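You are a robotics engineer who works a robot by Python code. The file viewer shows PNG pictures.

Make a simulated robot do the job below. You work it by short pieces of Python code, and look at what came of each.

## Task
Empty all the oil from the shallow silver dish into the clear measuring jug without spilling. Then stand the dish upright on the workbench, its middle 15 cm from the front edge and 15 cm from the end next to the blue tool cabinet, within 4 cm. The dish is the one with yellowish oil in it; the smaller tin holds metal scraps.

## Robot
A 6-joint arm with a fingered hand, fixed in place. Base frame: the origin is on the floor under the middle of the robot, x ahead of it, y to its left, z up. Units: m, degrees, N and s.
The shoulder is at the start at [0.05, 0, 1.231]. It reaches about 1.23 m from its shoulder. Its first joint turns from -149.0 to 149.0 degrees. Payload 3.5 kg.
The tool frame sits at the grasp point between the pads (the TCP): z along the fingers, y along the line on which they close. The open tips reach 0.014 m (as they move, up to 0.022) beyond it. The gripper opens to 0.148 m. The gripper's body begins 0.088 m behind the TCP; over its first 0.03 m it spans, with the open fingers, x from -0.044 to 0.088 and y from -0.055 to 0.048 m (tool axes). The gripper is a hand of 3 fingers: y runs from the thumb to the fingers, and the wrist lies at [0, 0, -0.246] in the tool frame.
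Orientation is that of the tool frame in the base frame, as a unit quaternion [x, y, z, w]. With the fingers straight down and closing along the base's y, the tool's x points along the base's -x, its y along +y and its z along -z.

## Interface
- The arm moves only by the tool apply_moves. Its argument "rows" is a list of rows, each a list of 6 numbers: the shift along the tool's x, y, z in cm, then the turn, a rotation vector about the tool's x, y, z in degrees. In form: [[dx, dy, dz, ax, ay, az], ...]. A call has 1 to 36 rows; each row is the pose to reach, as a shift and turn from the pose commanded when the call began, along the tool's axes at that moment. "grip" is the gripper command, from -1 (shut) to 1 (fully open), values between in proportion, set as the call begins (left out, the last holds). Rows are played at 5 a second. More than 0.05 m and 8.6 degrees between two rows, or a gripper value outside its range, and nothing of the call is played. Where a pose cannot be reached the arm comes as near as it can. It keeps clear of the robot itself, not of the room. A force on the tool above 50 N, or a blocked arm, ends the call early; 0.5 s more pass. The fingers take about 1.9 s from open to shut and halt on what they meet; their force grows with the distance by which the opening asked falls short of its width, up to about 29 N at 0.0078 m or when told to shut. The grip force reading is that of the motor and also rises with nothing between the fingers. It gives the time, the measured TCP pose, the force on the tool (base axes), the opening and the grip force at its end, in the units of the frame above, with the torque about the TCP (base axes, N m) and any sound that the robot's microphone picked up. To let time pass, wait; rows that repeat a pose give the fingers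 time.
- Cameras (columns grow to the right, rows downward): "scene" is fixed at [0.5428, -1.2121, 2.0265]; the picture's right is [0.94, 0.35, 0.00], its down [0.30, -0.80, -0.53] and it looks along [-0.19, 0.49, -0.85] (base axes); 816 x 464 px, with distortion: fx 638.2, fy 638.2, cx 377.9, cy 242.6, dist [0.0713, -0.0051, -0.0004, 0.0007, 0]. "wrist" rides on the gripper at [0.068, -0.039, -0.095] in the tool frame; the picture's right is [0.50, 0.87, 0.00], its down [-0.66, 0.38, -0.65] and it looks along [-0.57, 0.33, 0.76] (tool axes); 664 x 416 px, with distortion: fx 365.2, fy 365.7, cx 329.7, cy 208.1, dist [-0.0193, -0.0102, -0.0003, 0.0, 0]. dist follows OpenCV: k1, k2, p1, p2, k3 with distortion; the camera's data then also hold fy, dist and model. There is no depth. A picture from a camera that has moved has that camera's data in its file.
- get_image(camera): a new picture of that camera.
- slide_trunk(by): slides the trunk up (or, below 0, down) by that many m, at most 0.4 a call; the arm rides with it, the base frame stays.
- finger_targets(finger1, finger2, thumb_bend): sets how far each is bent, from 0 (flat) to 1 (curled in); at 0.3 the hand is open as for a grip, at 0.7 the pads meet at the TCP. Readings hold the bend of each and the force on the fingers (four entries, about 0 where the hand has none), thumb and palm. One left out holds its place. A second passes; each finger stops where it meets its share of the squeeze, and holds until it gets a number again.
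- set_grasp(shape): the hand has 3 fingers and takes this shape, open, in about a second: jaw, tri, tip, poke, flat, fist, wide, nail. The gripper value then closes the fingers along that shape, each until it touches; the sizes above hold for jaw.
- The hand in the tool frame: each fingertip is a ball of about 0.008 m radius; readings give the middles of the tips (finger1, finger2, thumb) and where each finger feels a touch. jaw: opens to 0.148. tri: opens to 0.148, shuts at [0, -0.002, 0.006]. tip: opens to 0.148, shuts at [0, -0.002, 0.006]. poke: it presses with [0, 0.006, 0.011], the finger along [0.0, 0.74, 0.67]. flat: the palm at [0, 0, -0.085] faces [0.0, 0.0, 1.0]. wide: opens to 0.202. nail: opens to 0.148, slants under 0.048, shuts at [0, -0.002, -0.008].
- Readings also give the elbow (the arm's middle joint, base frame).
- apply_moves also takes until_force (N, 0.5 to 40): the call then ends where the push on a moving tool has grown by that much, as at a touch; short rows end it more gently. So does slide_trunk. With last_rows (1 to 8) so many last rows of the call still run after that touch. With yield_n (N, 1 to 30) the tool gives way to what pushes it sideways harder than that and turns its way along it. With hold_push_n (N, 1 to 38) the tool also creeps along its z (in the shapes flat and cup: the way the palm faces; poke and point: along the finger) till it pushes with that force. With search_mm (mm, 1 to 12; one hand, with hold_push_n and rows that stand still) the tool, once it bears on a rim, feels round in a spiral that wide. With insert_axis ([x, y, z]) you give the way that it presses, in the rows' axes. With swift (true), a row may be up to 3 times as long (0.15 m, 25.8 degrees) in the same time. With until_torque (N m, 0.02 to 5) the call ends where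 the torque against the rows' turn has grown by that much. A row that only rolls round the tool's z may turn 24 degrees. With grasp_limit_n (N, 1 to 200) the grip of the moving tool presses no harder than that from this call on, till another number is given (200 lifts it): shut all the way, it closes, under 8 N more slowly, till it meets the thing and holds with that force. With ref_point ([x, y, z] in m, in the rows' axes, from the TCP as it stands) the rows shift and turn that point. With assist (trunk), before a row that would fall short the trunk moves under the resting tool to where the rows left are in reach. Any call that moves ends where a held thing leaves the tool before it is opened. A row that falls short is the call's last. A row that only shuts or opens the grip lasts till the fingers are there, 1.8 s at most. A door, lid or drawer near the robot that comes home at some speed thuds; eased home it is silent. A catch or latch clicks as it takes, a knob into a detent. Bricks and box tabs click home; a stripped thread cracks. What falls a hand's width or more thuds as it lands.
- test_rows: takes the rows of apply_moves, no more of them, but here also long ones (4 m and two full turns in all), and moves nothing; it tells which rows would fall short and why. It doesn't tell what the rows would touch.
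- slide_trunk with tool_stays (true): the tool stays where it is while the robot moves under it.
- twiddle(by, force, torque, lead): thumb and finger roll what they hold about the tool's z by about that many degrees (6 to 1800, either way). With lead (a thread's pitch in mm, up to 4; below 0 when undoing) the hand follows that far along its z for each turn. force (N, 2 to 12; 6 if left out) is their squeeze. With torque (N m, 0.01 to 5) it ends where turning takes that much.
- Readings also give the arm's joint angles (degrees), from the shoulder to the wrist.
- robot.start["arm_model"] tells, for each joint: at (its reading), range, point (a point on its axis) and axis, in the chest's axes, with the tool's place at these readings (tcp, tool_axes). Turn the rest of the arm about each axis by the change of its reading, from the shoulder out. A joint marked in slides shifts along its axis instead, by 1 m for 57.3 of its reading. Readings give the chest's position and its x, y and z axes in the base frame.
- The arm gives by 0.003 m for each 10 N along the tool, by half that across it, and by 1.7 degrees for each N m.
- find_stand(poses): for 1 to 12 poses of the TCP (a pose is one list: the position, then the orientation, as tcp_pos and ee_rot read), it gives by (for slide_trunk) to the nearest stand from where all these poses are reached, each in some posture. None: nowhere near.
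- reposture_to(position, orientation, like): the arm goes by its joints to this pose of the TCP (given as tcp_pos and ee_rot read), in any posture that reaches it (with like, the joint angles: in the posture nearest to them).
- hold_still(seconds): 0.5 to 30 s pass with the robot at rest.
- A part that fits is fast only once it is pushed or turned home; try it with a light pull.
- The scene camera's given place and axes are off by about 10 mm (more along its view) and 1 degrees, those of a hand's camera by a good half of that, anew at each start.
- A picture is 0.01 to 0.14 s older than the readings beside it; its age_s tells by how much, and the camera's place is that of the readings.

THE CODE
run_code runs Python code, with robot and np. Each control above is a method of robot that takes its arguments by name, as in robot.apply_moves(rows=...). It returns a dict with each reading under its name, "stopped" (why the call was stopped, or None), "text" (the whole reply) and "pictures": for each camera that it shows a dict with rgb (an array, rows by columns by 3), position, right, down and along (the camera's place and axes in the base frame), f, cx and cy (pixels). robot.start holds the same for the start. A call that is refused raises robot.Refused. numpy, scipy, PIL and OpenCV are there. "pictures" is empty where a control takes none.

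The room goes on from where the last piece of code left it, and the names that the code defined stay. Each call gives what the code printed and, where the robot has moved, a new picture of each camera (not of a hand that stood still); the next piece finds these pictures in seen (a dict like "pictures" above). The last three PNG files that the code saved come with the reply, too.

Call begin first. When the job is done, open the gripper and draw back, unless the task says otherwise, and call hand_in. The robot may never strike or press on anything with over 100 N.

Request:
begin()

```text
The code runs in /workdir/runs/start0.
t: 0.0
tcp_pos: [0.8473, -0.2428, 0.9856]
ee_rot: [0.0, 1.0, 0.0, 0.0]
contact_force: [0.4, -0.3, 0.4]
wrist_torque: [-0.01, -0.02, -0.02]
width: 0.148
finger_force: 0.2
shape: jaw
bend: [0.3, 0.3, 0.3]
finger forces: [0.0, 0.0, 0.1, 0.1, 0.0, 0.0]
fingertips: [[0.072, 0.0409, 0.0064], [-0.0715, 0.0417, 0.0058], [0.0002, -0.0815, 0.0061]]
joint angles: [17.0, 0.0, 9.9, 12.7, 0.0, -90.0, -107.0]
elbow: [0.752, -0.2125, 1.2327]
trunk travel left (down, up): [-0.746, 0.224]
chest position: [-0.0001, -0.0003, 1.2307]
chest axes: [[1.0, 0.0, 0.0], [0.0, 1.0, 0.0], [0.0, 0.0, 1.0]]
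at 0 s; pictures: scene, wrist
```

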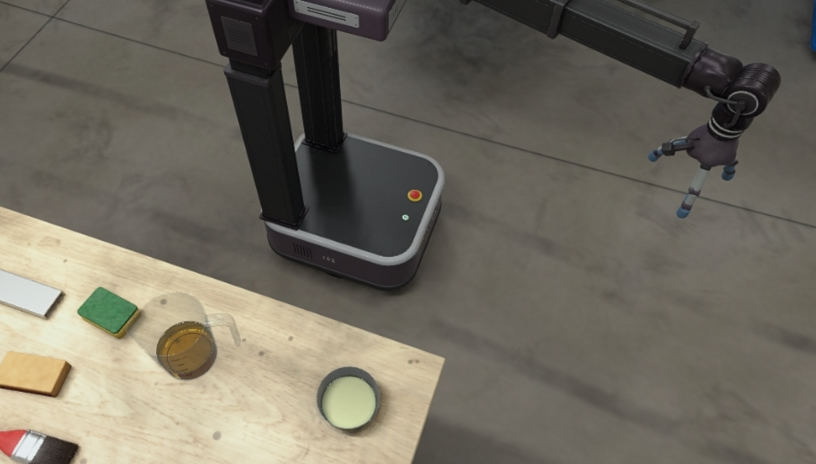

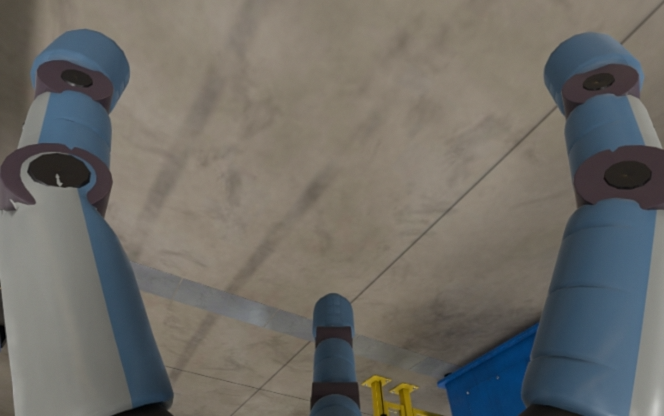

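```python
import json
def show(d,depth=0):
    for k,v in d.items():
        if isinstance(v,dict):
            print(' '*depth+k+':'); show(v,depth+2)
        elif isinstance(v,np.ndarray) and v.ndim==3: print(' '*depth,k,v.shape)
        else: print(' '*depth,k,v)
show(robot.start)
from PIL import Image
im=Image.fromarray(robot.start['pictures']['scene']['rgb'])
im.crop((0,200,480,464)).resize((1440,792),Image.LANCZOS).save('a.png')
```

```text
stopped None
 text t: 0.0
tcp_pos: [0.8473, -0.2428, 0.9856]
ee_rot: [0.0, 1.0, 0.0, 0.0]
contact_force: [0.4, -0.3, 0.4]
wrist_torque: [-0.01, -0.02, -0.02]
width: 0.148
finger_force: 0.2
shape: jaw
bend: [0.3, 0.3, 0.3]
finger forces: [0.0, 0.0, 0.1, 0.1, 0.0, 0.0]
fingertips: [[0.072, 0.0409, 0.0064], [-0.0715, 0.0417, 0.0058], [0.0002, -0.0815, 0.0061]]
joint angles: [17.0, 0.0, 9.9, 12.7, 0.0, -90.0, -107.0]
elbow: [0.752, -0.2125, 1.2327]
trunk travel left (down, up): [-0.746, 0.224]
chest position: [-0.0001, -0.0003, 1.2307]
chest axes: [[1.0, 0.0, 0.0], [0.0, 1.0, 0.0], [0.0, 0.0, 1.0]]
 t 0.0
 tcp_pos [0.8473, -0.2428, 0.9856]
 ee_rot [0.0, 1.0, 0.0, 0.0]
 contact_force [0.4, -0.3, 0.4]
 wrist_torque [-0.01, -0.02, -0.02]
 width 0.148
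 finger_force 0.2
 shape jaw
 bend [0.3, 0.3, 0.3]
 finger forces [0.0, 0.0, 0.1, 0.1, 0.0, 0.0]
 fingertips [[0.072, 0.0409, 0.0064], [-0.0715, 0.0417, 0.0058], [0.0002, -0.0815, 0.0061]]
 joint angles [17.0, 0.0, 9.9, 12.7, 0.0, -90.0, -107.0]
 elbow [0.752, -0.2125, 1.2327]
 trunk travel left (down, up) [-0.746, 0.224]
 chest position [-0.0001, -0.0003, 1.2307]
 chest axes [[1.0, 0.0, 0.0], [0.0, 1.0, 0.0], [0.0, 0.0, 1.0]]
pictures:
  scene:
     position [ 0.5428 -1.2121  2.0265]
     right [0.9355 0.3534 0.    ]
     down [ 0.3005 -0.7954 -0.5263]
     along [-0.186   0.4924 -0.8503]
     f 638.2
     cx 377.9
     cy 242.6
     fy 638.2
     dist [ 0.0713 -0.0051 -0.0004  0.0007  0.    ]
     model radial
     age_s 0.116
     rgb (464, 816, 3)
  wrist:
     position [ 0.7797 -0.2823  1.0801]
     right [-4.997e-01  8.662e-01 -3.000e-04]
     down [0.6552 0.3783 0.6539]
     along [ 0.5665  0.3265 -0.7566]
     f 365.2
     cx 329.7
     cy 208.1
     fy 365.7
     dist [-0.0193 -0.0102 -0.0003  0.      0.    ]
     model radial
     age_s 0.109
     rgb (416, 664, 3)
arm_model:
   at [16.97, 0.0, 9.88, 12.68, 0.0, -90.0, -106.98]
   range [[-147.0, 147.0], [0.0, 0.0], [0.0, 16.0], [0.0, 16.0], [-164.0, 164.0], [-115.0, 115.0], [-172.0, 172.0]]
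   point [[0.05, 0.0, -0.1099], [0.05, 0.0, 0.0001], [0.521, -0.1438, 0.0001], [0.7517, -0.2142, 0.0001], [0.7517, -0.2142, 0.0001], [0.8474, -0.2434, 0.0001], [0.8474, -0.2434, -0.0649]]
   axis [[0.0, 0.0, -1.0], [0.0, 0.0, 0.0], [0.9564, -0.2919, 0.0], [0.9564, -0.2919, 0.0], [0.9564, -0.2919, 0.0], [-0.2919, -0.9564, 0.0], [-0.0001, 0.0, -1.0]]
   slides [False, False, True, True, False, False, False]
   tcp [0.8473, -0.2434, -0.2456]
   tool_axes [[-1.0, 0.0, 0.0001], [0.0, 1.0, 0.0], [-0.0001, 0.0, -1.0]]
at 0 s; pictures: a.png
```

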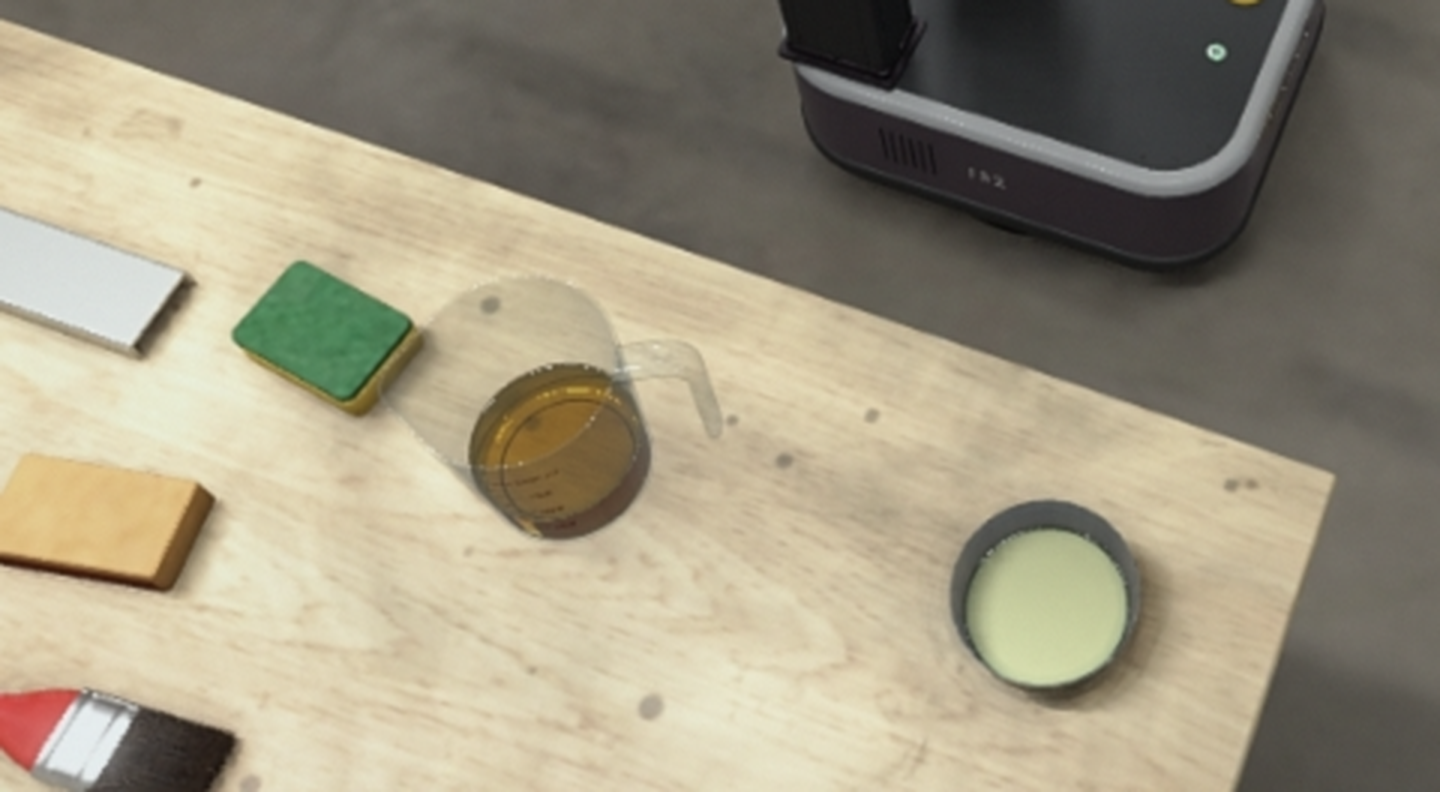

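```python
import cv2
from scipy.spatial.transform import Rotation as R
np.set_printoptions(precision=4,suppress=True)
S={'r':robot.start}
def upd(r):
    S['r']=r; return r
def pose():
    r=S['r']; return np.array(r['tcp_pos']),R.from_quat(r['ee_rot'])
def brief(r=None):
    r=r or S['r']
    print({k:r.get(k) for k in ['t','stopped','tcp_pos','ee_rot','contact_force','wrist_torque','width','finger_force','joint angles','trunk travel left (down, up)']})
def KD(c):
    return np.array([[c['f'],0,c['cx']],[0,c.get('fy',c['f']),c['cy']],[0,0,1.]]),np.array(c['dist'],float)
def Rc(c): return np.array([c['right'],c['down'],c['along']],float).T
def ray(c,uv):
    K,D=KD(c); p=cv2.undistortPoints(np.array(uv,float).reshape(-1,1,2),K,D).reshape(-1,2)
    d=np.c_[p,np.ones(len(p))]@Rc(c).T
    return d/np.linalg.norm(d,axis=1)[:,None]
def onz(c,uv,z):
    d=ray(c,uv); o=np.array(c['position']); return o+d*((z-o[2])/d[:,2])[:,None]
def proj(c,P):
    K,D=KD(c); X=(np.array(P,float).reshape(-1,3)-np.array(c['position']))@Rc(c)
    return cv2.projectPoints(X,np.zeros(3),np.zeros(3),K,D)[0].reshape(-1,2)
sc0=robot.start['pictures']['scene']
for z in (0.75,0.85,0.95):
    print(z,onz(sc0,[(444,358),(412,463),(0,207),(349,400),(187,350)],z))
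r=upd(robot.slide_trunk(by=0.2)); print(r['text'])
print(robot.test_rows(rows=[[0,0,4,0,0,0],[0,0,10,0,0,0],[0,0,20,0,0,0]])['text'])
```

```text
0.75 [[ 0.4952 -0.6915  0.75  ]
 [ 0.5012 -0.9165  0.75  ]
 [-0.6133 -0.6979  0.75  ]
 [ 0.3416 -0.8458  0.75  ]
 [-0.0199 -0.8657  0.75  ]]
0.85 [[ 0.4989 -0.7323  0.85  ]
 [ 0.5045 -0.9397  0.85  ]
 [-0.5227 -0.7382  0.85  ]
 [ 0.3573 -0.8745  0.85  ]
 [ 0.0242 -0.8929  0.85  ]]
0.95 [[ 0.5026 -0.7731  0.95  ]
 [ 0.5077 -0.9628  0.95  ]
 [-0.4322 -0.7785  0.95  ]
 [ 0.3731 -0.9032  0.95  ]
 [ 0.0683 -0.92    0.95  ]]
t: 2.7
tcp_pos: [0.8477, -0.2438, 1.186]
ee_rot: [0.0, 1.0, 0.0, 0.0]
contact_force: [-0.8, 0.0, -0.1]
wrist_torque: [0.01, -0.01, 0.0]
width: 0.148
finger_force: 0.0
shape: jaw
bend: [0.3, 0.3, 0.3]
finger forces: [0.0, 0.0, 0.0, 0.0, 0.0, 0.0]
fingertips: [[0.072, 0.0409, 0.0064], [-0.0715, 0.0417, 0.0058], [0.0002, -0.0815, 0.0061]]
joint angles: [17.0, 0.0, 9.9, 12.7, 0.0, -90.0, -107.0]
elbow: [0.7517, -0.2152, 1.4314]
trunk travel left (down, up): [-0.946, 0.024]
chest position: [-0.0005, -0.0005, 1.431]
chest axes: [[1.0, 0.0, 0.0], [0.0, 1.0, 0.0], [0.0, 0.0, 1.0]]
would fall short: row 1, 2, 3 (row 1: the arm can't take that pose from this posture; short by 0.039 m and 0.0 degrees; the last pose is in reach with the trunk moved by -0.2 m; with assist the robot looks for a place from which the rows are in reach)
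fingertips at the last pose, as now bent (base frame): [[0.776, -0.202, 0.979], [0.918, -0.202, 0.979], [0.847, -0.325, 0.979]]
at 3 s; pictures: scene, wrist
```

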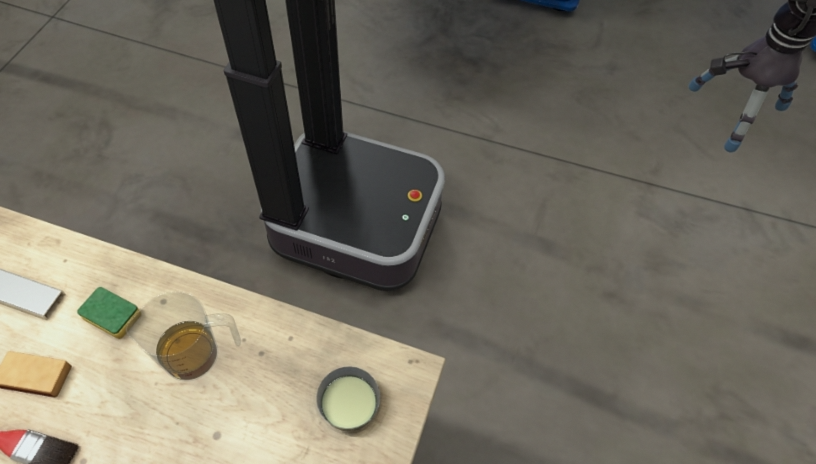

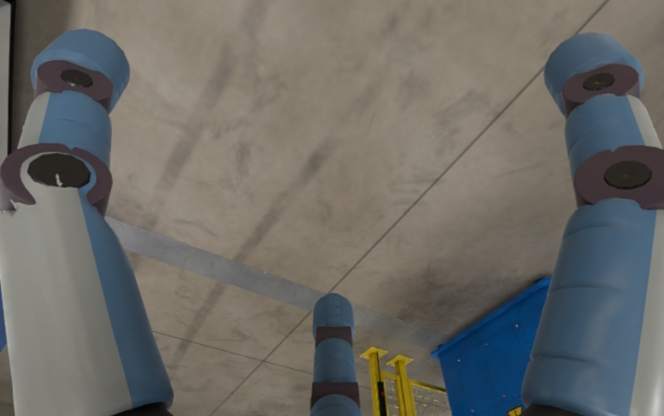

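```python
AM=robot.start['arm_model']
L=0.2457
def fkR(q1,q5,q6,q7):
    at=AM['at']; ax=[np.array(a,float) for a in AM['axis']]
    Rr=R.identity()
    for i,q in zip((0,4,5,6),(q1,q5,q6,q7)):
        Rr=Rr*R.from_rotvec(ax[i]/np.linalg.norm(ax[i])*np.radians(q-at[i]))
    return Rr*R.from_quat([0,1,0,0])
def wrist(p,Ro): return np.array(p)-Ro.apply([0,0,L])
def ik(p,Ro):
    W=wrist(p,Ro); q1=-np.degrees(np.arctan2(W[1],W[0]-0.05)); r=np.hypot(W[1],W[0]-0.05)
    from scipy.optimize import least_squares
    q0=S['r']['joint angles']
    s=least_squares(lambda q:(fkR(q1,*q).inv()*Ro).as_rotvec(),q0[4:7])
    return dict(q1=round(q1,1),r=round(r,3),h=round(W[2],4),q=s.x.round(1),err=round(np.abs(s.fun).max(),4))
def rows_for(poses):
    p0,R0=pose(); rows=[]
    for p,Ro in poses:
        rows.append(list(R0.inv().apply(np.array(p)-p0)*100)+list(np.degrees((R0.inv()*Ro).as_rotvec())))
    return [[float(x) for x in r] for r in rows]
def smooth(n):
    t=np.arange(1,n+1)/n; return 0.5-0.5*np.cos(np.pi*t)
def plan(xy,Ro,step=0.03,astep=5.5,ease=True,n=None):
    # TCP goes to xy with orientation Ro, wrist height unchanged
    p0,R0=pose(); W0=wrist(p0,R0)
    rv=(Ro*R0.inv()).as_rotvec(); d=np.array(xy[:2])-p0[:2]
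    dz=abs(Ro.apply([0,0,L])[2]-R0.apply([0,0,L])[2])
    if n is None:
        n=int(np.ceil(max(np.hypot(np.linalg.norm(d),dz)/step,np.degrees(np.linalg.norm(rv))/astep,1)*(1.57 if ease else 1)))
    ts=smooth(n) if ease else np.arange(1,n+1)/n
    out=[]
    for t in ts:
        Rt=R.from_rotvec(rv*t)*R0
        out.append((np.r_[p0[:2]+d*t,W0[2]+Rt.apply([0,0,L])[2]],Rt))
    return out
def run(poses,**kw):
    for i in range(0,len(poses),36):
        r=upd(robot.apply_moves(rows=rows_for(poses[i:i+36]),**kw))
        if r['stopped']: print('STOPPED',r['stopped']); break
    return r
def go(xy,Ro,step=0.03,astep=5.5,n=None,**kw):
    return run(plan(xy,Ro,step,astep,n=n),**kw)
def down(yaw): return R.from_euler('z',yaw,degrees=True)*R.from_quat([0,1,0,0])
PIC={}
def snap(name,cam='wrist',save=True):
    g=robot.get_image(camera=cam); c=g['pictures'][cam]; PIC[name]=c
    if save: Image.fromarray(c['rgb']).save(name+'.png')
    return c
p,Ro=pose(); print(ik(p,Ro), ik(p,down(-90)))
r=go(p,down(-80)); brief(); snap('w1')
r=go(p,down(-150)); brief(); 
```

```text
{'q1': np.float64(17.0), 'r': np.float64(0.834), 'h': np.float64(1.4317), 'q': array([  -0.,  -90., -107.]), 'err': np.float64(0.0)} {'q1': np.float64(17.0), 'r': np.float64(0.834), 'h': np.float64(1.4317), 'q': array([  0., -90., -17.]), 'err': np.float64(0.0)}
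{'t': 7.7, 'stopped': None, 'tcp_pos': [0.8481, -0.244, 1.1857], 'ee_rot': [0.643, 0.766, -0.001, 0.001], 'contact_force': [-0.7, 0.7, -0.4], 'wrist_torque': [0.0, 0.02, -0.02], 'width': 0.148, 'finger_force': 0.0, 'joint angles': [16.9, 0.0, 10.0, 12.6, -0.1, -90.1, -26.8], 'trunk travel left (down, up)': [-0.946, 0.024]}
{'t': 11.9, 'stopped': None, 'tcp_pos': [0.8476, -0.2437, 1.1857], 'ee_rot': [0.965, 0.261, 0.0, -0.001], 'contact_force': [0.0, 0.4, -0.7], 'wrist_torque': [0.0, 0.01, 0.0], 'width': 0.148, 'finger_force': 0.1, 'joint angles': [17.0, 0.0, 10.0, 12.5, 0.1, -90.0, 42.7], 'trunk travel left (down, up)': [-0.946, 0.024]}
at 12 s; pictures: scene, wrist, w1.png
```

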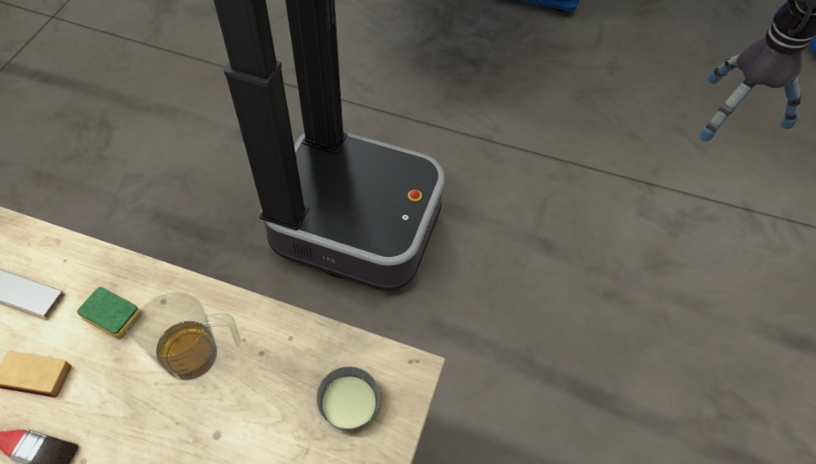

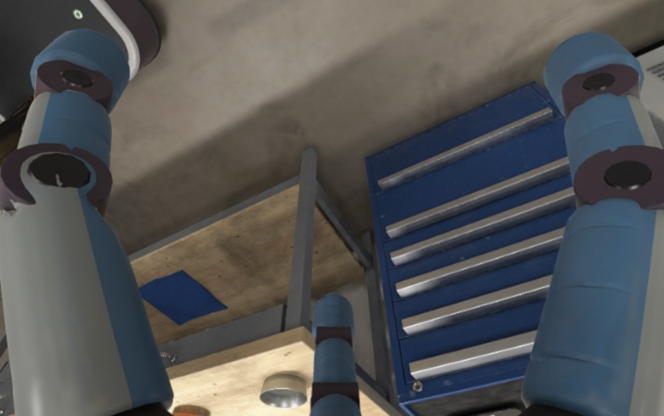

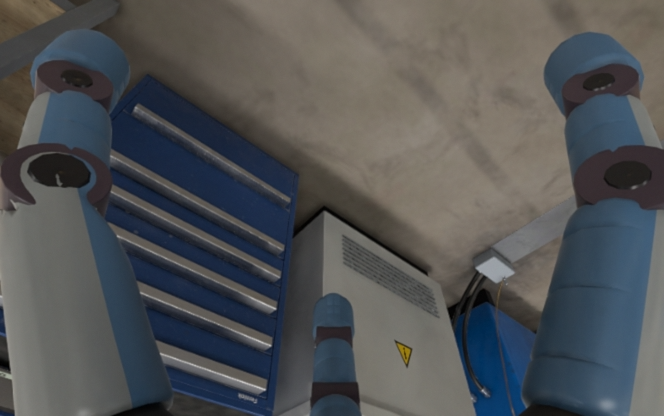

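```python
c=seen['wrist']; PIC['w2']=c
print('cab base',onz(c,[(366,157),(531,85)],0.0), 'leg',onz(c,[(309,148)],0))
print(onz(PIC['w1'],[(148,75),(298,174),(324,208)],0))
def tri(obs):
    A=np.zeros((3,3));b=np.zeros(3)
    for c,uv in obs:
        d=ray(c,[uv])[0];M=np.eye(3)-np.outer(d,d);A+=M;b+=M@np.array(c['position'])
    X=np.linalg.solve(A,b); return X,[ (proj(c,X)[0]-uv).round(1) for c,uv in obs]
print(tri([(sc0,(349,398)),(c,(283,399))]))
r=go([0.52,-0.60],down(-150)); brief()
```

```text
cab base [[ 0.6081 -0.9652  0.    ]
 [ 1.262  -0.9848  0.    ]] leg [[ 0.4265 -0.812   0.    ]]
[[ 0.6104 -0.9702  0.    ]
 [ 1.2769 -0.9733  0.    ]
 [ 1.4842 -1.0505  0.    ]]
(array([ 0.3619, -0.8898,  0.9298]), [array([-2.6, -3.6]), array([ 3.3, -0.9])])
{'t': 17.5, 'stopped': None, 'tcp_pos': [0.5174, -0.599, 1.1849], 'ee_rot': [0.966, 0.257, 0.002, -0.002], 'contact_force': [0.1, -0.5, 0.4], 'wrist_torque': [0.02, 0.0, 0.02], 'width': 0.148, 'finger_force': 0.1, 'joint angles': [52.1, 0.0, 8.1, 10.3, 0.3, -90.1, 8.1], 'trunk travel left (down, up)': [-0.946, 0.024]}
at 17 s; pictures: scene, wrist
```

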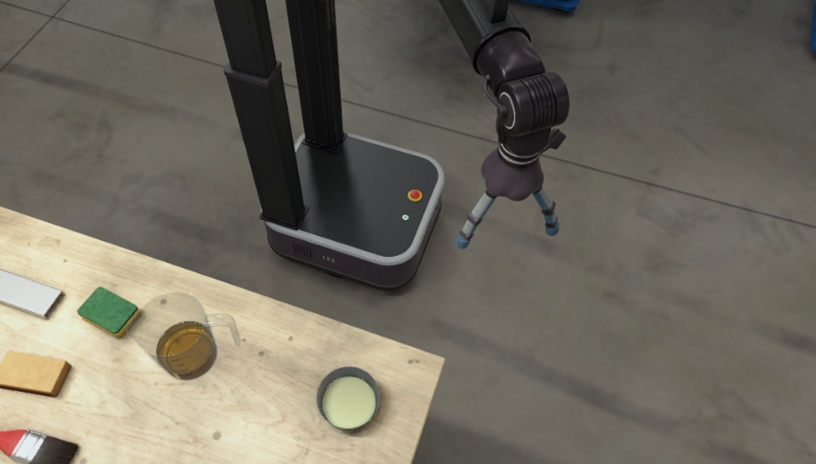

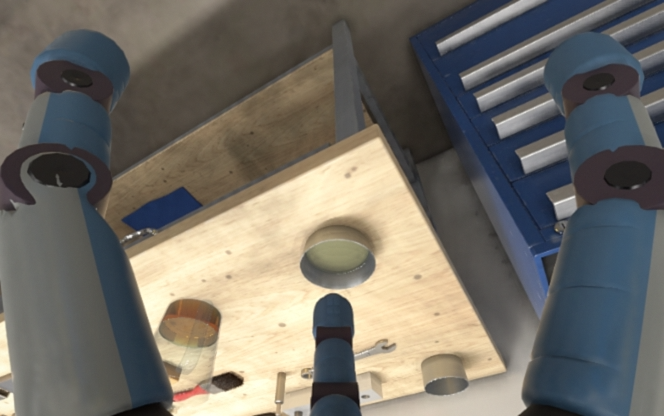

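```python
PIC['w3']=seen['wrist']
def crop(c,box,s,name,rot=False):
    im=Image.fromarray(c['rgb']).crop(box); im=im.resize((im.width*s,im.height*s),Image.BICUBIC)
    if rot: im=im.rotate(180)
    im.save(name)
crop(PIC['w3'],(270,110,430,310),5,'a.png')
r=go([0.36,-0.72],down(-130)); brief()
```

```text
{'t': 20.0, 'stopped': None, 'tcp_pos': [0.3617, -0.7185, 1.1841], 'ee_rot': [0.906, 0.422, 0.001, -0.001], 'contact_force': [0.8, 0.3, -0.8], 'wrist_torque': [0.01, 0.02, 0.03], 'width': 0.148, 'finger_force': 0.1, 'joint angles': [66.6, 0.0, 8.8, 10.9, 0.1, -90.0, -26.6], 'trunk travel left (down, up)': [-0.946, 0.024]}
at 20 s; pictures: scene, wrist, a.png
```

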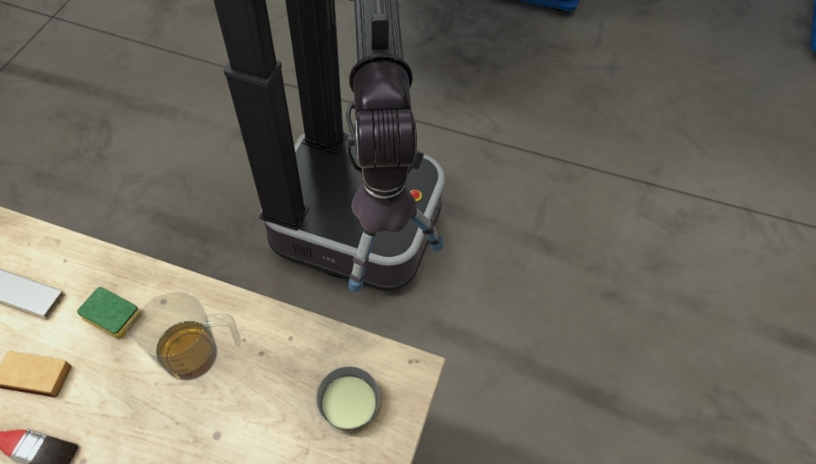

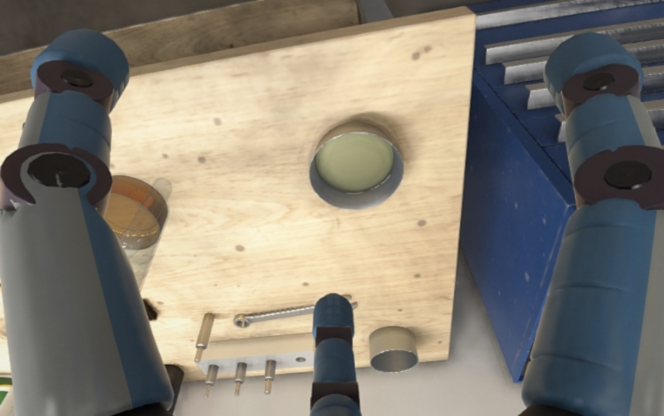

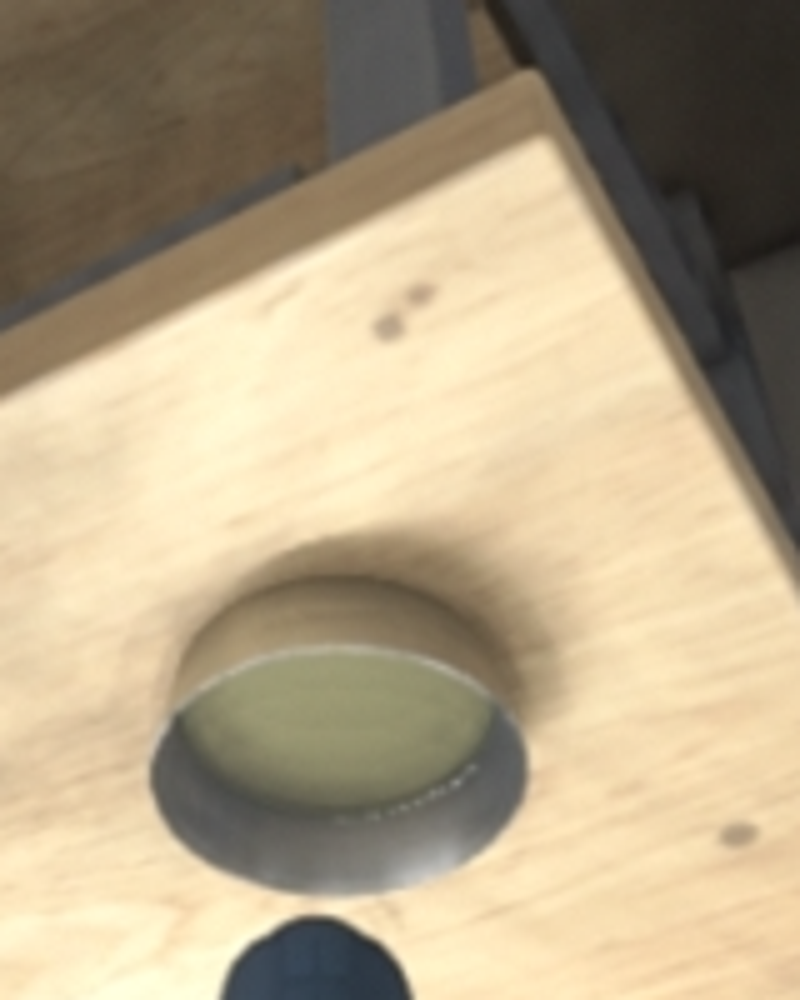

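```python
PIC['w4']=seen['wrist']; POSE={}
r=go([0.12,-0.72],down(-140)); snap('w5'); brief()
r=go([0.16,-0.87],down(-210)); snap('w6'); brief()
r=go([0.40,-0.88],down(-210)); snap('w7'); brief()
```

```text
{'t': 23.2, 'stopped': None, 'tcp_pos': [0.1175, -0.7215, 1.1854], 'ee_rot': [0.94, 0.341, -0.003, 0.003], 'contact_force': [0.0, -0.2, -1.0], 'wrist_torque': [0.0, -0.01, 0.02], 'width': 0.148, 'finger_force': 0.1, 'joint angles': [84.6, 0.0, 7.1, 9.1, -0.2, -89.7, -34.5], 'trunk travel left (down, up)': [-0.946, 0.024]}
{'t': 27.7, 'stopped': None, 'tcp_pos': [0.161, -0.8703, 1.1863], 'ee_rot': [0.967, -0.256, -0.003, 0.0], 'contact_force': [0.1, 0.5, -0.6], 'wrist_torque': [-0.02, 0.0, -0.01], 'width': 0.148, 'finger_force': 0.1, 'joint angles': [82.6, 0.0, 11.6, 13.4, -0.2, -90.1, 37.1], 'trunk travel left (down, up)': [-0.946, 0.024]}
{'t': 29.5, 'stopped': None, 'tcp_pos': [0.2567, -0.8722, 1.1845], 'ee_rot': [0.965, -0.26, 0.0, -0.003], 'contact_force': [-0.1, -0.5, 0.9], 'wrist_torque': [-0.01, 0.0, 0.03], 'width': 0.148, 'finger_force': 0.0, 'joint angles': [76.7, 0.0, 12.2, 14.0, 0.2, -90.2, 43.6], 'trunk travel left (down, up)': [-0.946, 0.024]}
at 30 s; pictures: scene, wrist, w5.png, w6.png, w7.png
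```

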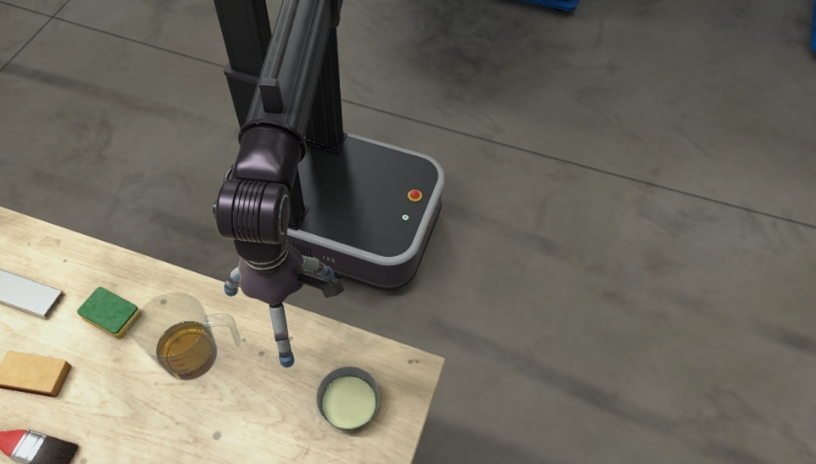

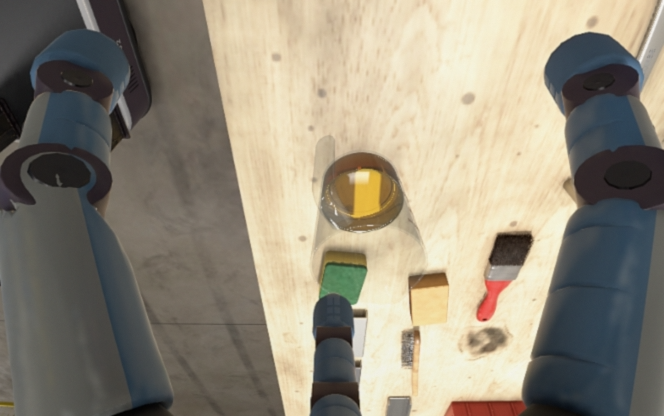

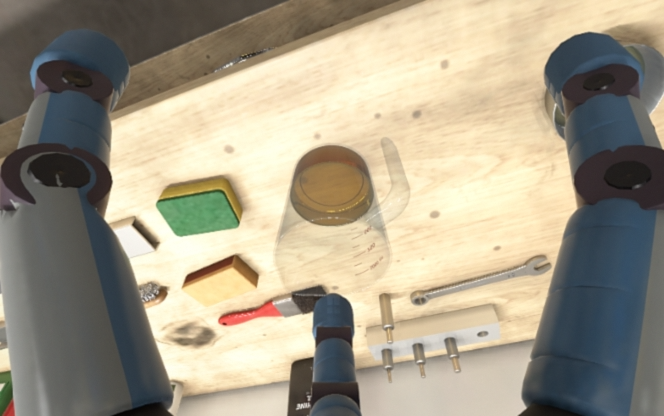

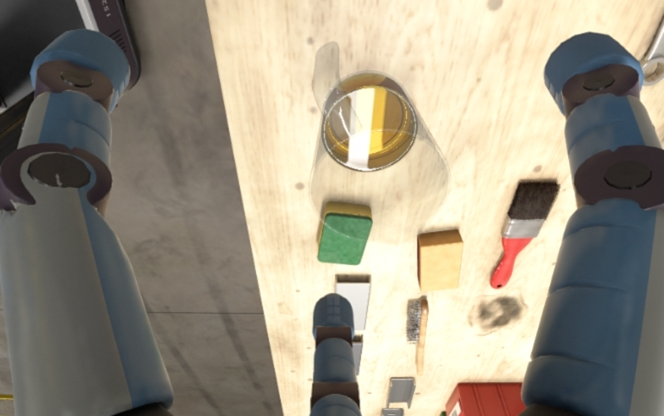

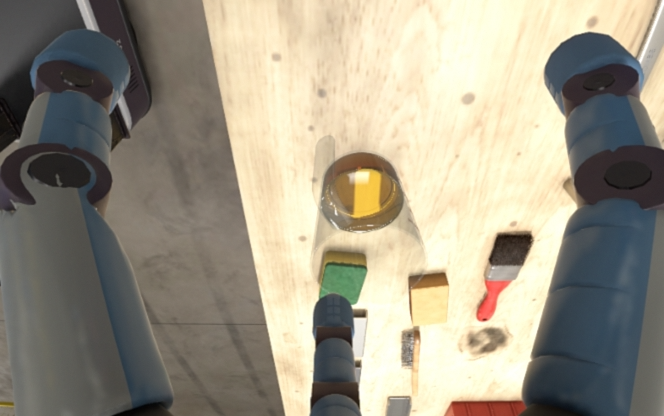

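```python
print(r['text']); print(r.keys())
print(robot.test_rows(rows=rows_for(plan([0.40,-0.88],down(-210))))['text'])
```

```text
t: 29.5
tcp_pos: [0.2567, -0.8722, 1.1845]
ee_rot: [0.965, -0.26, 0.0, -0.003]
contact_force: [-0.1, -0.5, 0.9]
wrist_torque: [-0.01, 0.0, 0.03]
width: 0.148
finger_force: 0.0
shape: jaw
bend: [0.3, 0.3, 0.3]
finger forces: [0.0, 0.1, 0.0, 0.1, 0.0, 0.1]
fingertips: [[0.072, 0.0409, 0.0064], [-0.0715, 0.0417, 0.0058], [0.0002, -0.0815, 0.0061]]
joint angles: [76.7, 0.0, 12.2, 14.0, 0.2, -90.2, 43.6]
elbow: [0.2345, -0.7791, 1.4302]
out of reach, approached as far as the arm can: row 6 (row 6: the arm can't take that pose from this posture; short by 0.01 m and 0.0 degrees)
joints allow a turn about the tool's z of: [120.0, -210.0]
trunk travel left (down, up): [-0.946, 0.024]
chest position: [-0.0007, -0.0006, 1.4307]
chest axes: [[1.0, 0.0, 0.0002], [0.0, 1.0, 0.0001], [-0.0002, -0.0001, 1.0]]
dict_keys(['stopped', 'text', 't', 'tcp_pos', 'ee_rot', 'contact_force', 'wrist_torque', 'width', 'finger_force', 'shape', 'bend', 'finger forces', 'fingertips', 'joint angles', 'elbow', 'out of reach, approached as far as the arm can', "joints allow a turn about the tool's z of", 'trunk travel left (down, up)', 'chest position', 'chest axes', 'pictures'])
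every row is in reach
fingertips at the last pose, as now bent (base frame): [[0.442, -0.951, 1.179], [0.319, -0.88, 1.178], [0.441, -0.809, 1.178]]
at 30 s; pictures: scene, wrist
```

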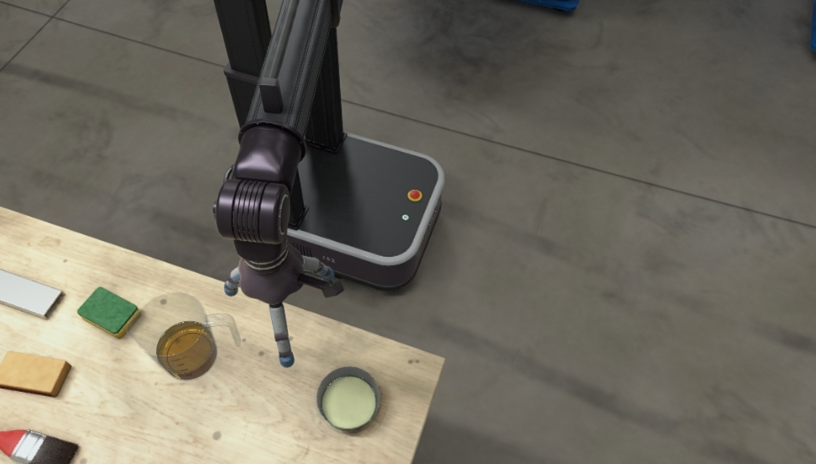

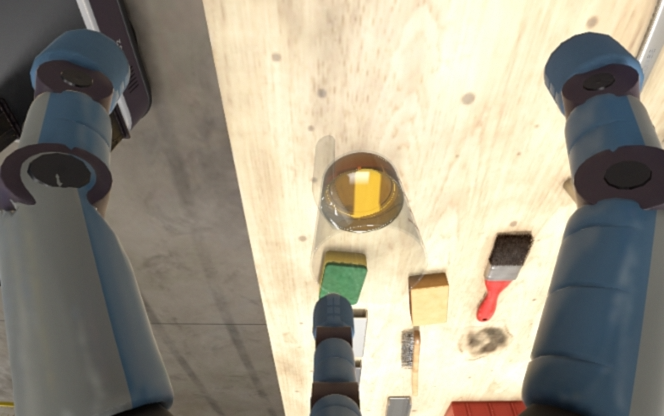

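```python
def tips_at(row):
    t=robot.test_rows(rows=[row]); 
    k=[k for k in t if k.startswith('fingertips at')][0]
    return np.array(t[k],float)
def cmd_pose():
    tl=np.array(S['r']['fingertips']).mean(0)
    xp=tips_at([150,0,0,0,0,0]).mean(0); xm=tips_at([-150,0,0,0,0,0]).mean(0)
    yp=tips_at([0,150,0,0,0,0]).mean(0); ym=tips_at([0,-150,0,0,0,0]).mean(0)
    X=(xp-xm)/3;Y=(yp-ym)/3; Ro=R.from_matrix(np.c_[X,Y,np.cross(X,Y)])
    return (xp+xm+yp+ym)/4-Ro.apply(tl),Ro
pc,Rcm=cmd_pose(); p,Ro=pose()
print(pc,Rcm.as_quat(),p,Ro.as_quat(),np.degrees((Ro.inv()*Rcm).as_rotvec()))
for dz in (0.2,0.4,0.6,0.8,1.0,1.5,-0.2,-0.4,-0.6,-0.8,-1,-1.5):
    print(dz,robot.test_rows(rows=[[0,0,dz,0,0,0]])['text'].split('\n')[0])
```

```text
[ 0.2572 -0.8722  1.1845] [ 0.9659 -0.259   0.001  -0.0005] [ 0.2567 -0.8722  1.1845] [ 0.9656 -0.2602  0.     -0.003 ] [-0.243   0.1844 -0.1398]
0.2 every row is in reach
0.4 would fall short: row 1 (row 1: the arm can't take that pose from this posture; short by 0.004 m and 0.0 degrees; no clear posture reaches the last pose from here; with assist the robot looks for a place from which the rows are in reach)
0.6 would fall short: row 1 (row 1: the arm can't take that pose from this posture; short by 0.006 m and 0.0 degrees; no clear posture reaches the last pose from here; with assist the robot looks for a place from which the rows are in reach)
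0.8 would fall short: row 1 (row 1: the arm can't take that pose from this posture; short by 0.008 m and 0.0 degrees; no clear posture reaches the last pose from here; with assist the robot looks for a place from which the rows are in reach)
1.0 would fall short: row 1 (row 1: the arm can't take that pose from this posture; short by 0.01 m and 0.0 degrees; no clear posture reaches the last pose from here; with assist the robot looks for a place from which the rows are in reach)
1.5 would fall short: row 1 (row 1: the arm can't take that pose from this posture; short by 0.015 m and 0.0 degrees; no clear posture reaches the last pose from here; with assist the robot looks for a place from which the rows are in reach)
-0.2 every row is in reach
-0.4 would fall short: row 1 (row 1: the arm can't take that pose from this posture; short by 0.004 m and 0.0 degrees; no clear posture reaches the last pose from here; with assist the robot looks for a place from which the rows are in reach)
-0.6 would fall short: row 1 (row 1: the arm can't take that pose from this posture; short by 0.006 m and 0.0 degrees; no clear posture reaches the last pose from here; with assist the robot looks for a place from which the rows are in reach)
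-0.8 would fall short: row 1 (row 1: the arm can't take that pose from this posture; short by 0.008 m and 0.0 degrees; no clear posture reaches the last pose from here; it does with the tool turned by [4.0, -14.0, 0.0] degrees about the base axes; with assist the robot looks for a place from which the rows are in reach)
-1 would fall short: row 1 (row 1: the arm can't take that pose from this posture; short by 0.01 m and 0.0 degrees; no clear posture reaches the last pose from here; it does with the tool turned by [4.0, -14.0, 0.0] degrees about the base axes; with assist the robot looks for a place from which the rows are in reach)
-1.5 would fall short: row 1 (row 1: the arm can't take that pose from this posture; short by 0.015 m and 0.0 degrees; no clear posture reaches the last pose from here; with assist the robot looks for a place from which the rows are in reach)
at 30 s; pictures: scene, wrist
```

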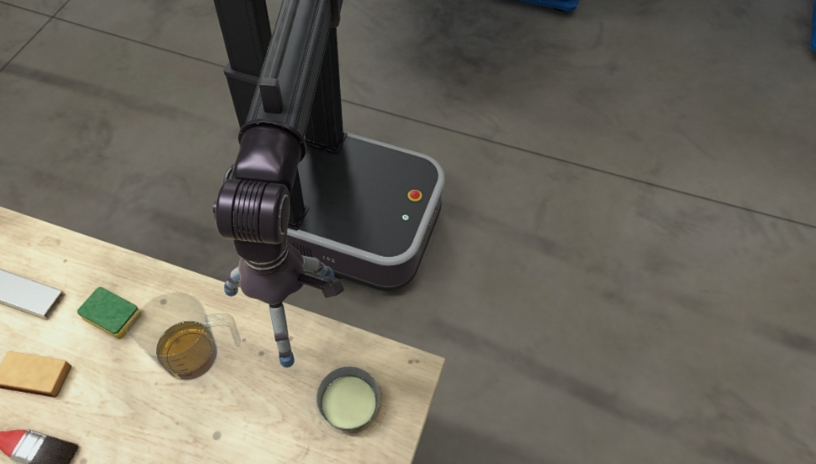

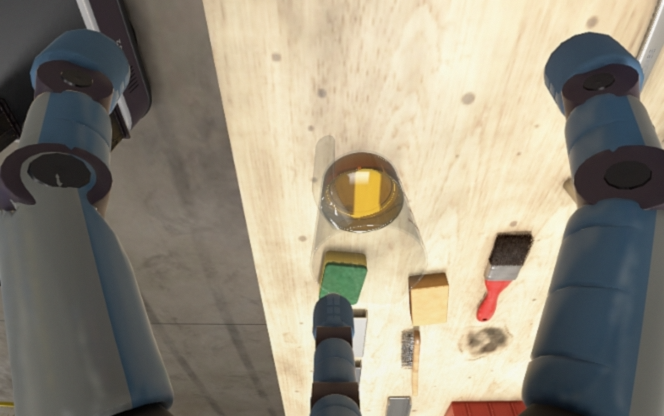

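```python
def mpose():
    r=S['r']; return np.array(r['tcp_pos']),R.from_quat(r['ee_rot'])
def pose():
    if S.get('cp_for') is not S['r']:
        S['cp']=cmd_pose(); S['cp_for']=S['r']
    return S['cp']
def run(poses,**kw):
    for i in range(0,len(poses),36):
        rows=rows_for(poses[i:i+36])
        t=robot.test_rows(rows=rows)['text']
        if not t.startswith('every row'): raise RuntimeError(t)
        r=upd(robot.apply_moves(rows=rows,**kw))
        if r['stopped']: print('STOPPED',r['stopped']); break
        if 'out of reach' in r['text']: raise RuntimeError(r['text'])
    return r
def wz(): 
    p,Ro=pose(); print('cmd wrist z',wrist(p,Ro)[2].round(4),'chest',S['r']['chest position'][2])
r=go([0.46,-0.87],down(-210)); snap('w8'); brief(); wz()
r=go([0.22,-0.80],down(-60)); snap('w9'); brief(); wz()
```

```text
{'t': 32.4, 'stopped': None, 'tcp_pos': [0.4589, -0.8712, 1.1843], 'ee_rot': [0.965, -0.26, 0.0, -0.003], 'contact_force': [-0.2, 0.4, -0.4], 'wrist_torque': [0.02, 0.01, 0.0], 'width': 0.148, 'finger_force': 0.1, 'joint angles': [64.9, 0.0, 14.1, 15.9, 0.3, -90.2, 55.3], 'trunk travel left (down, up)': [-0.946, 0.024]}
cmd wrist z 1.43 chest 1.4307
{'t': 42.0, 'stopped': None, 'tcp_pos': [0.2205, -0.8002, 1.1839], 'ee_rot': [0.501, 0.865, -0.001, 0.002], 'contact_force': [-0.3, 0.5, 0.2], 'wrist_torque': [-0.03, 0.01, 0.03], 'width': 0.148, 'finger_force': 0.1, 'joint angles': [78.0, 0.0, 10.0, 11.5, 0.2, -89.9, -108.0], 'trunk travel left (down, up)': [-0.946, 0.024]}
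cmd wrist z 1.4302 chest 1.4307
at 42 s; pictures: scene, wrist, w8.png, w9.png
```

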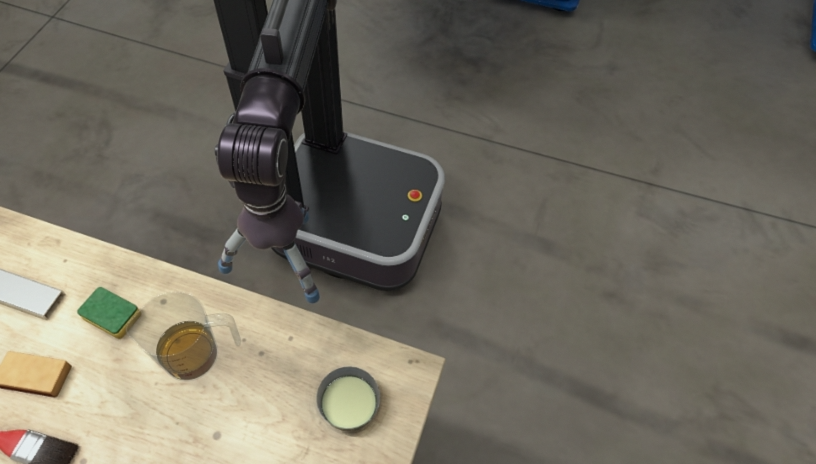

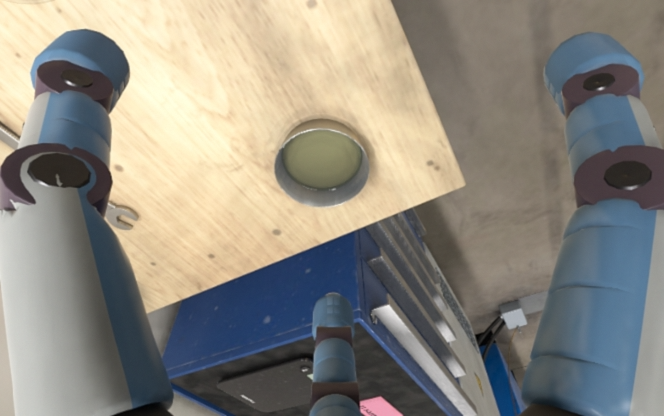

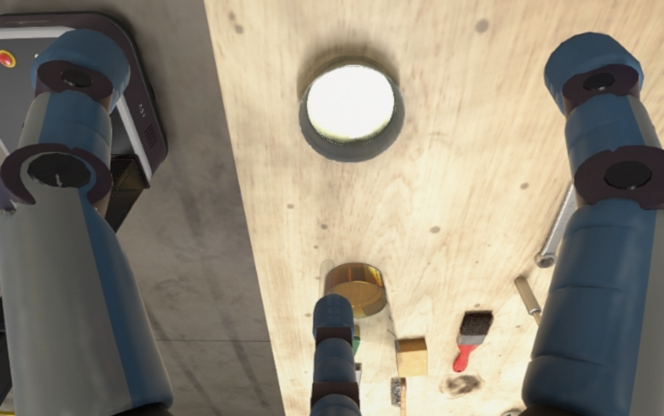

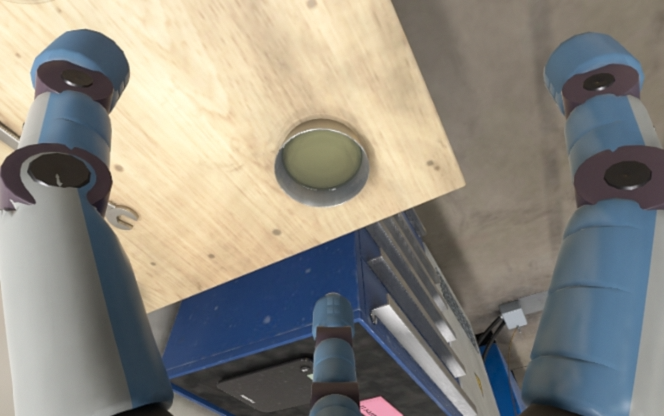

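```python
from scipy.optimize import least_squares
PIC['sc']=sc0
obs={'A':{'sc':(410.5,361.5),'w3':(347.6,175.4),'w4':(416,57),'w8':(239,29),'w9':(430,163)},
'B':{'w3':(417.6,276.8),'w4':(421,223),'w8':(482,25),'w9':(277,232)},
'C':{'sc':(217,435.5),'w3':(282,324),'w4':(240,248),'w5':(434,214),'w7':(468,98),'w8':(435,229)},
'D':{'sc':(290.5,338),'w3':(229,253),'w4':(218,122),'w5':(444,64),'w7':(276,57),'w8':(290,206)},
'E':{'sc':(261.5,353.5),'w3':(228,277),'w4':(202,159),'w5':(416,114),'w7':(321,92),'w8':(324,227)},
'F':{'sc':(163.5,301.5),'w5':(229,149),'w6':(299,186),'w7':(302,238)},
'G':{'w4':(305,284),'w5':(497,248),'w7':(592,22),'w8':(525,186),'w9':(119,168)},
'K':{'sc':(444.2,358.2),'w3':(379,137),'w4':(475,14),'w9':(465,185)}}
def refine(c,uv,rad=4):
    g=cv2.GaussianBlur(c['rgb'].astype(float).mean(2),(0,0),0.8); u,v=uv
    for _ in range(3):
        x0,y0=int(round(u)),int(round(v)); P=g[y0-rad:y0+rad+1,x0-rad:x0+rad+1]
        w=np.clip((P.min()+np.percentile(P,85))/2-P,0,None); yy,xx=np.mgrid[-rad:rad+1,-rad:rad+1]
        u,v=x0+(w*xx).sum()/w.sum(),y0+(w*yy).sum()/w.sum()
    return (u,v)
for k in obs:
    if k!='K':
        for n in obs[k]: obs[k][n]=refine(PIC[n],obs[k][n])
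def corr(c,x):
    Rm=Rc(c); U,_,Vt=np.linalg.svd(Rm); Rm=U@Vt
    d=dict(c); d['position']=np.array(c['position'])+Rm@x[:3]; Rn=Rm@R.from_rotvec(x[3:6]).as_matrix()
    d['right'],d['down'],d['along']=Rn.T; return d
names=list(obs); views=['w3','w4','w5','w6','w7','w8','w9']
X0=np.array([tri([(PIC[n],uv) for n,uv in obs[k].items()])[0] for k in names]); print(X0)
def unpack(x):
    cams={'sc':corr(sc0,x[6:12])}
    for i,n in enumerate(views): cams[n]=corr(corr(PIC[n],x[13+2*len(names)+6*i:][:6]),x[:6])
    P=np.c_[x[13:13+2*len(names)].reshape(-1,2),np.full(len(names),x[12])]
    return cams,P
def res(x):
    cams,P=unpack(x); o=[]
    for k,Pk in zip(names,P):
        for n,uv in obs[k].items(): o+=list((proj(cams[n],Pk)[0]-uv)/(0.4 if k!='K' else 1.0))
    o+=list(x[:3]/0.005)+list(x[3:6]/0.009)+list(x[6:9]/0.01)+list(x[9:12]/0.015)
    o+=list((x[13+2*len(names):].reshape(-1,6)/np.array([.0006]*3+[.002]*3)).ravel())
    return np.array(o)
x0=np.r_[np.zeros(12),X0[:,2].mean(),X0[:,:2].ravel(),np.zeros(6*len(views))]
s=least_squares(res,x0,x_scale=0.01); xs=s.x; cams,P=unpack(xs)
cov=np.linalg.inv(s.jac.T@s.jac); sd=np.sqrt(np.diag(cov))
print('wrist',xs[:6],sd[:6],'\nscene',xs[6:12],'\nz',xs[12],sd[12],'cost',s.cost,len(s.fun)); print(dict(zip(names,P)))
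WC=xs[:6].copy(); SC=xs[6:12].copy(); ZT=xs[12]
```

```text
[[ 0.4406 -0.7795  0.8963]
 [ 0.4419 -1.0177  0.897 ]
 [ 0.1653 -1.0248  0.8944]
 [ 0.2105 -0.8155  0.8947]
 [ 0.1718 -0.8614  0.8946]
 [-0.0538 -0.8304  0.8959]
 [ 0.2456 -1.1266  0.8966]
 [ 0.499  -0.7508  0.8945]]
wrist [-0.0031 -0.0023 -0.0016  0.0006  0.0053 -0.002 ] [0.0011 0.0032 0.0035 0.0017 0.0025 0.0023] 
scene [-0.0058 -0.0017  0.0002 -0.0004  0.0029  0.0041] 
z 0.8917984406290722 0.004830862924314225 cost 6.928292494926723 134
{'A': array([ 0.4399, -0.7781,  0.8918]), 'B': array([ 0.4434, -1.0194,  0.8918]), 'C': array([ 0.1654, -1.025 ,  0.8918]), 'D': array([ 0.21  , -0.8141,  0.8918]), 'E': array([ 0.1714, -0.8603,  0.8918]), 'F': array([-0.0558, -0.829 ,  0.8918]), 'G': array([ 0.2466, -1.129 ,  0.8918]), 'K': array([ 0.498 , -0.7487,  0.8918])}
at 42 s; pictures: none, as the robot has not moved
```

```python
from scipy.ndimage import map_coordinates
from scipy.optimize import minimize
def circ(cx,cy,z,r,n=120,a0=0,a1=360):
    a=np.radians(np.linspace(a0,a1,n)); return np.c_[cx+r*np.cos(a),cy+r*np.sin(a),np.full(n,z)]
def overlay(c,curves,box,s,gain=False):
    a=c['rgb']
    im=np.array(Image.fromarray(a).crop(box).resize(((box[2]-box[0])*s,(box[3]-box[1])*s),Image.BICUBIC))
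    if gain:
        f=im.astype(float); lo,hi=gain; im=np.clip((f-lo)/(hi-lo)*255,0,255).astype(np.uint8)
    im=np.ascontiguousarray(im)
    for C in curves:
        uv=(proj(c,C)-box[:2]+0.5)*s-0.5
        for u,v in uv[::2]: cv2.circle(im,(int(round(u)),int(round(v))),1,(255,0,0),-1)
    return im
def box_at(c,P,h):
    u,v=proj(c,P)[0]; return (int(u-h),int(v-h),int(u+h),int(v+h))
rimpts={'w3':[(300,264.5),(375.3,263),(338,288.5),(338,239.2),(310,246.5),(364,245.5),(315,283),(361,283)],
'w4':[(309,172),(403.5,167),(356,209),(356,132)],'w9':[(275,167),(369,165),(322,207),(322,129)],'w8':[(299.5,113),(404.5,111),(352,162)],
'sc':[(317,399),(381,399),(349,366.5)]}
def circres(x,pts):
    o=[]
    for n,L_ in pts.items():
        C=proj(cams[n],circ(*x,n=1440))
        for uv in L_: o.append(np.linalg.norm(C-uv,axis=1).min())
    return np.array(o)
s=least_squares(circres,[0.362,-0.89,0.935,0.055],args=(rimpts,),diff_step=1e-3); print(s.x,s.fun); rim=s.x
ims=[overlay(cams[n],[circ(*rim),circ(rim[0],rim[1],ZT,rim[3]-0.005)],box_at(cams[n],rim[:3],60),5) for n in ['w3','w4','w8','w9']]
Image.fromarray(np.vstack([np.hstack(ims[:2]),np.hstack(ims[2:])])).save('a.png')
ims=[overlay(cams[n],[],box_at(cams[n],[0.04,-0.9,0.98],100 if n!='sc' else 100),4,gain=(130,255)) for n in ['w5','w6','w7','sc']]
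print([box_at(cams[n],[0.04,-0.9,0.98],100) for n in ['w5','w6','w7','sc']])
Image.fromarray(np.hstack(ims[:2])).save('b.png');Image.fromarray(np.hstack(ims[2:])).save('c.png')
```

```text
[ 0.3617 -0.8914  0.9264  0.0553] [0.0983 0.3219 0.0686 0.6761 0.402  0.3194 0.5884 0.089  0.3905 0.14
 0.0631 0.2716 0.2237 0.1985 0.2246 0.1602 1.1007 0.3103 0.4405 0.3594
 1.4664 0.0339]
[(220, 118, 420, 318), (262, 63, 462, 263), (255, 134, 455, 334), (75, 229, 275, 429)]
at 42 s; pictures: a.png, b.png, c.png
```

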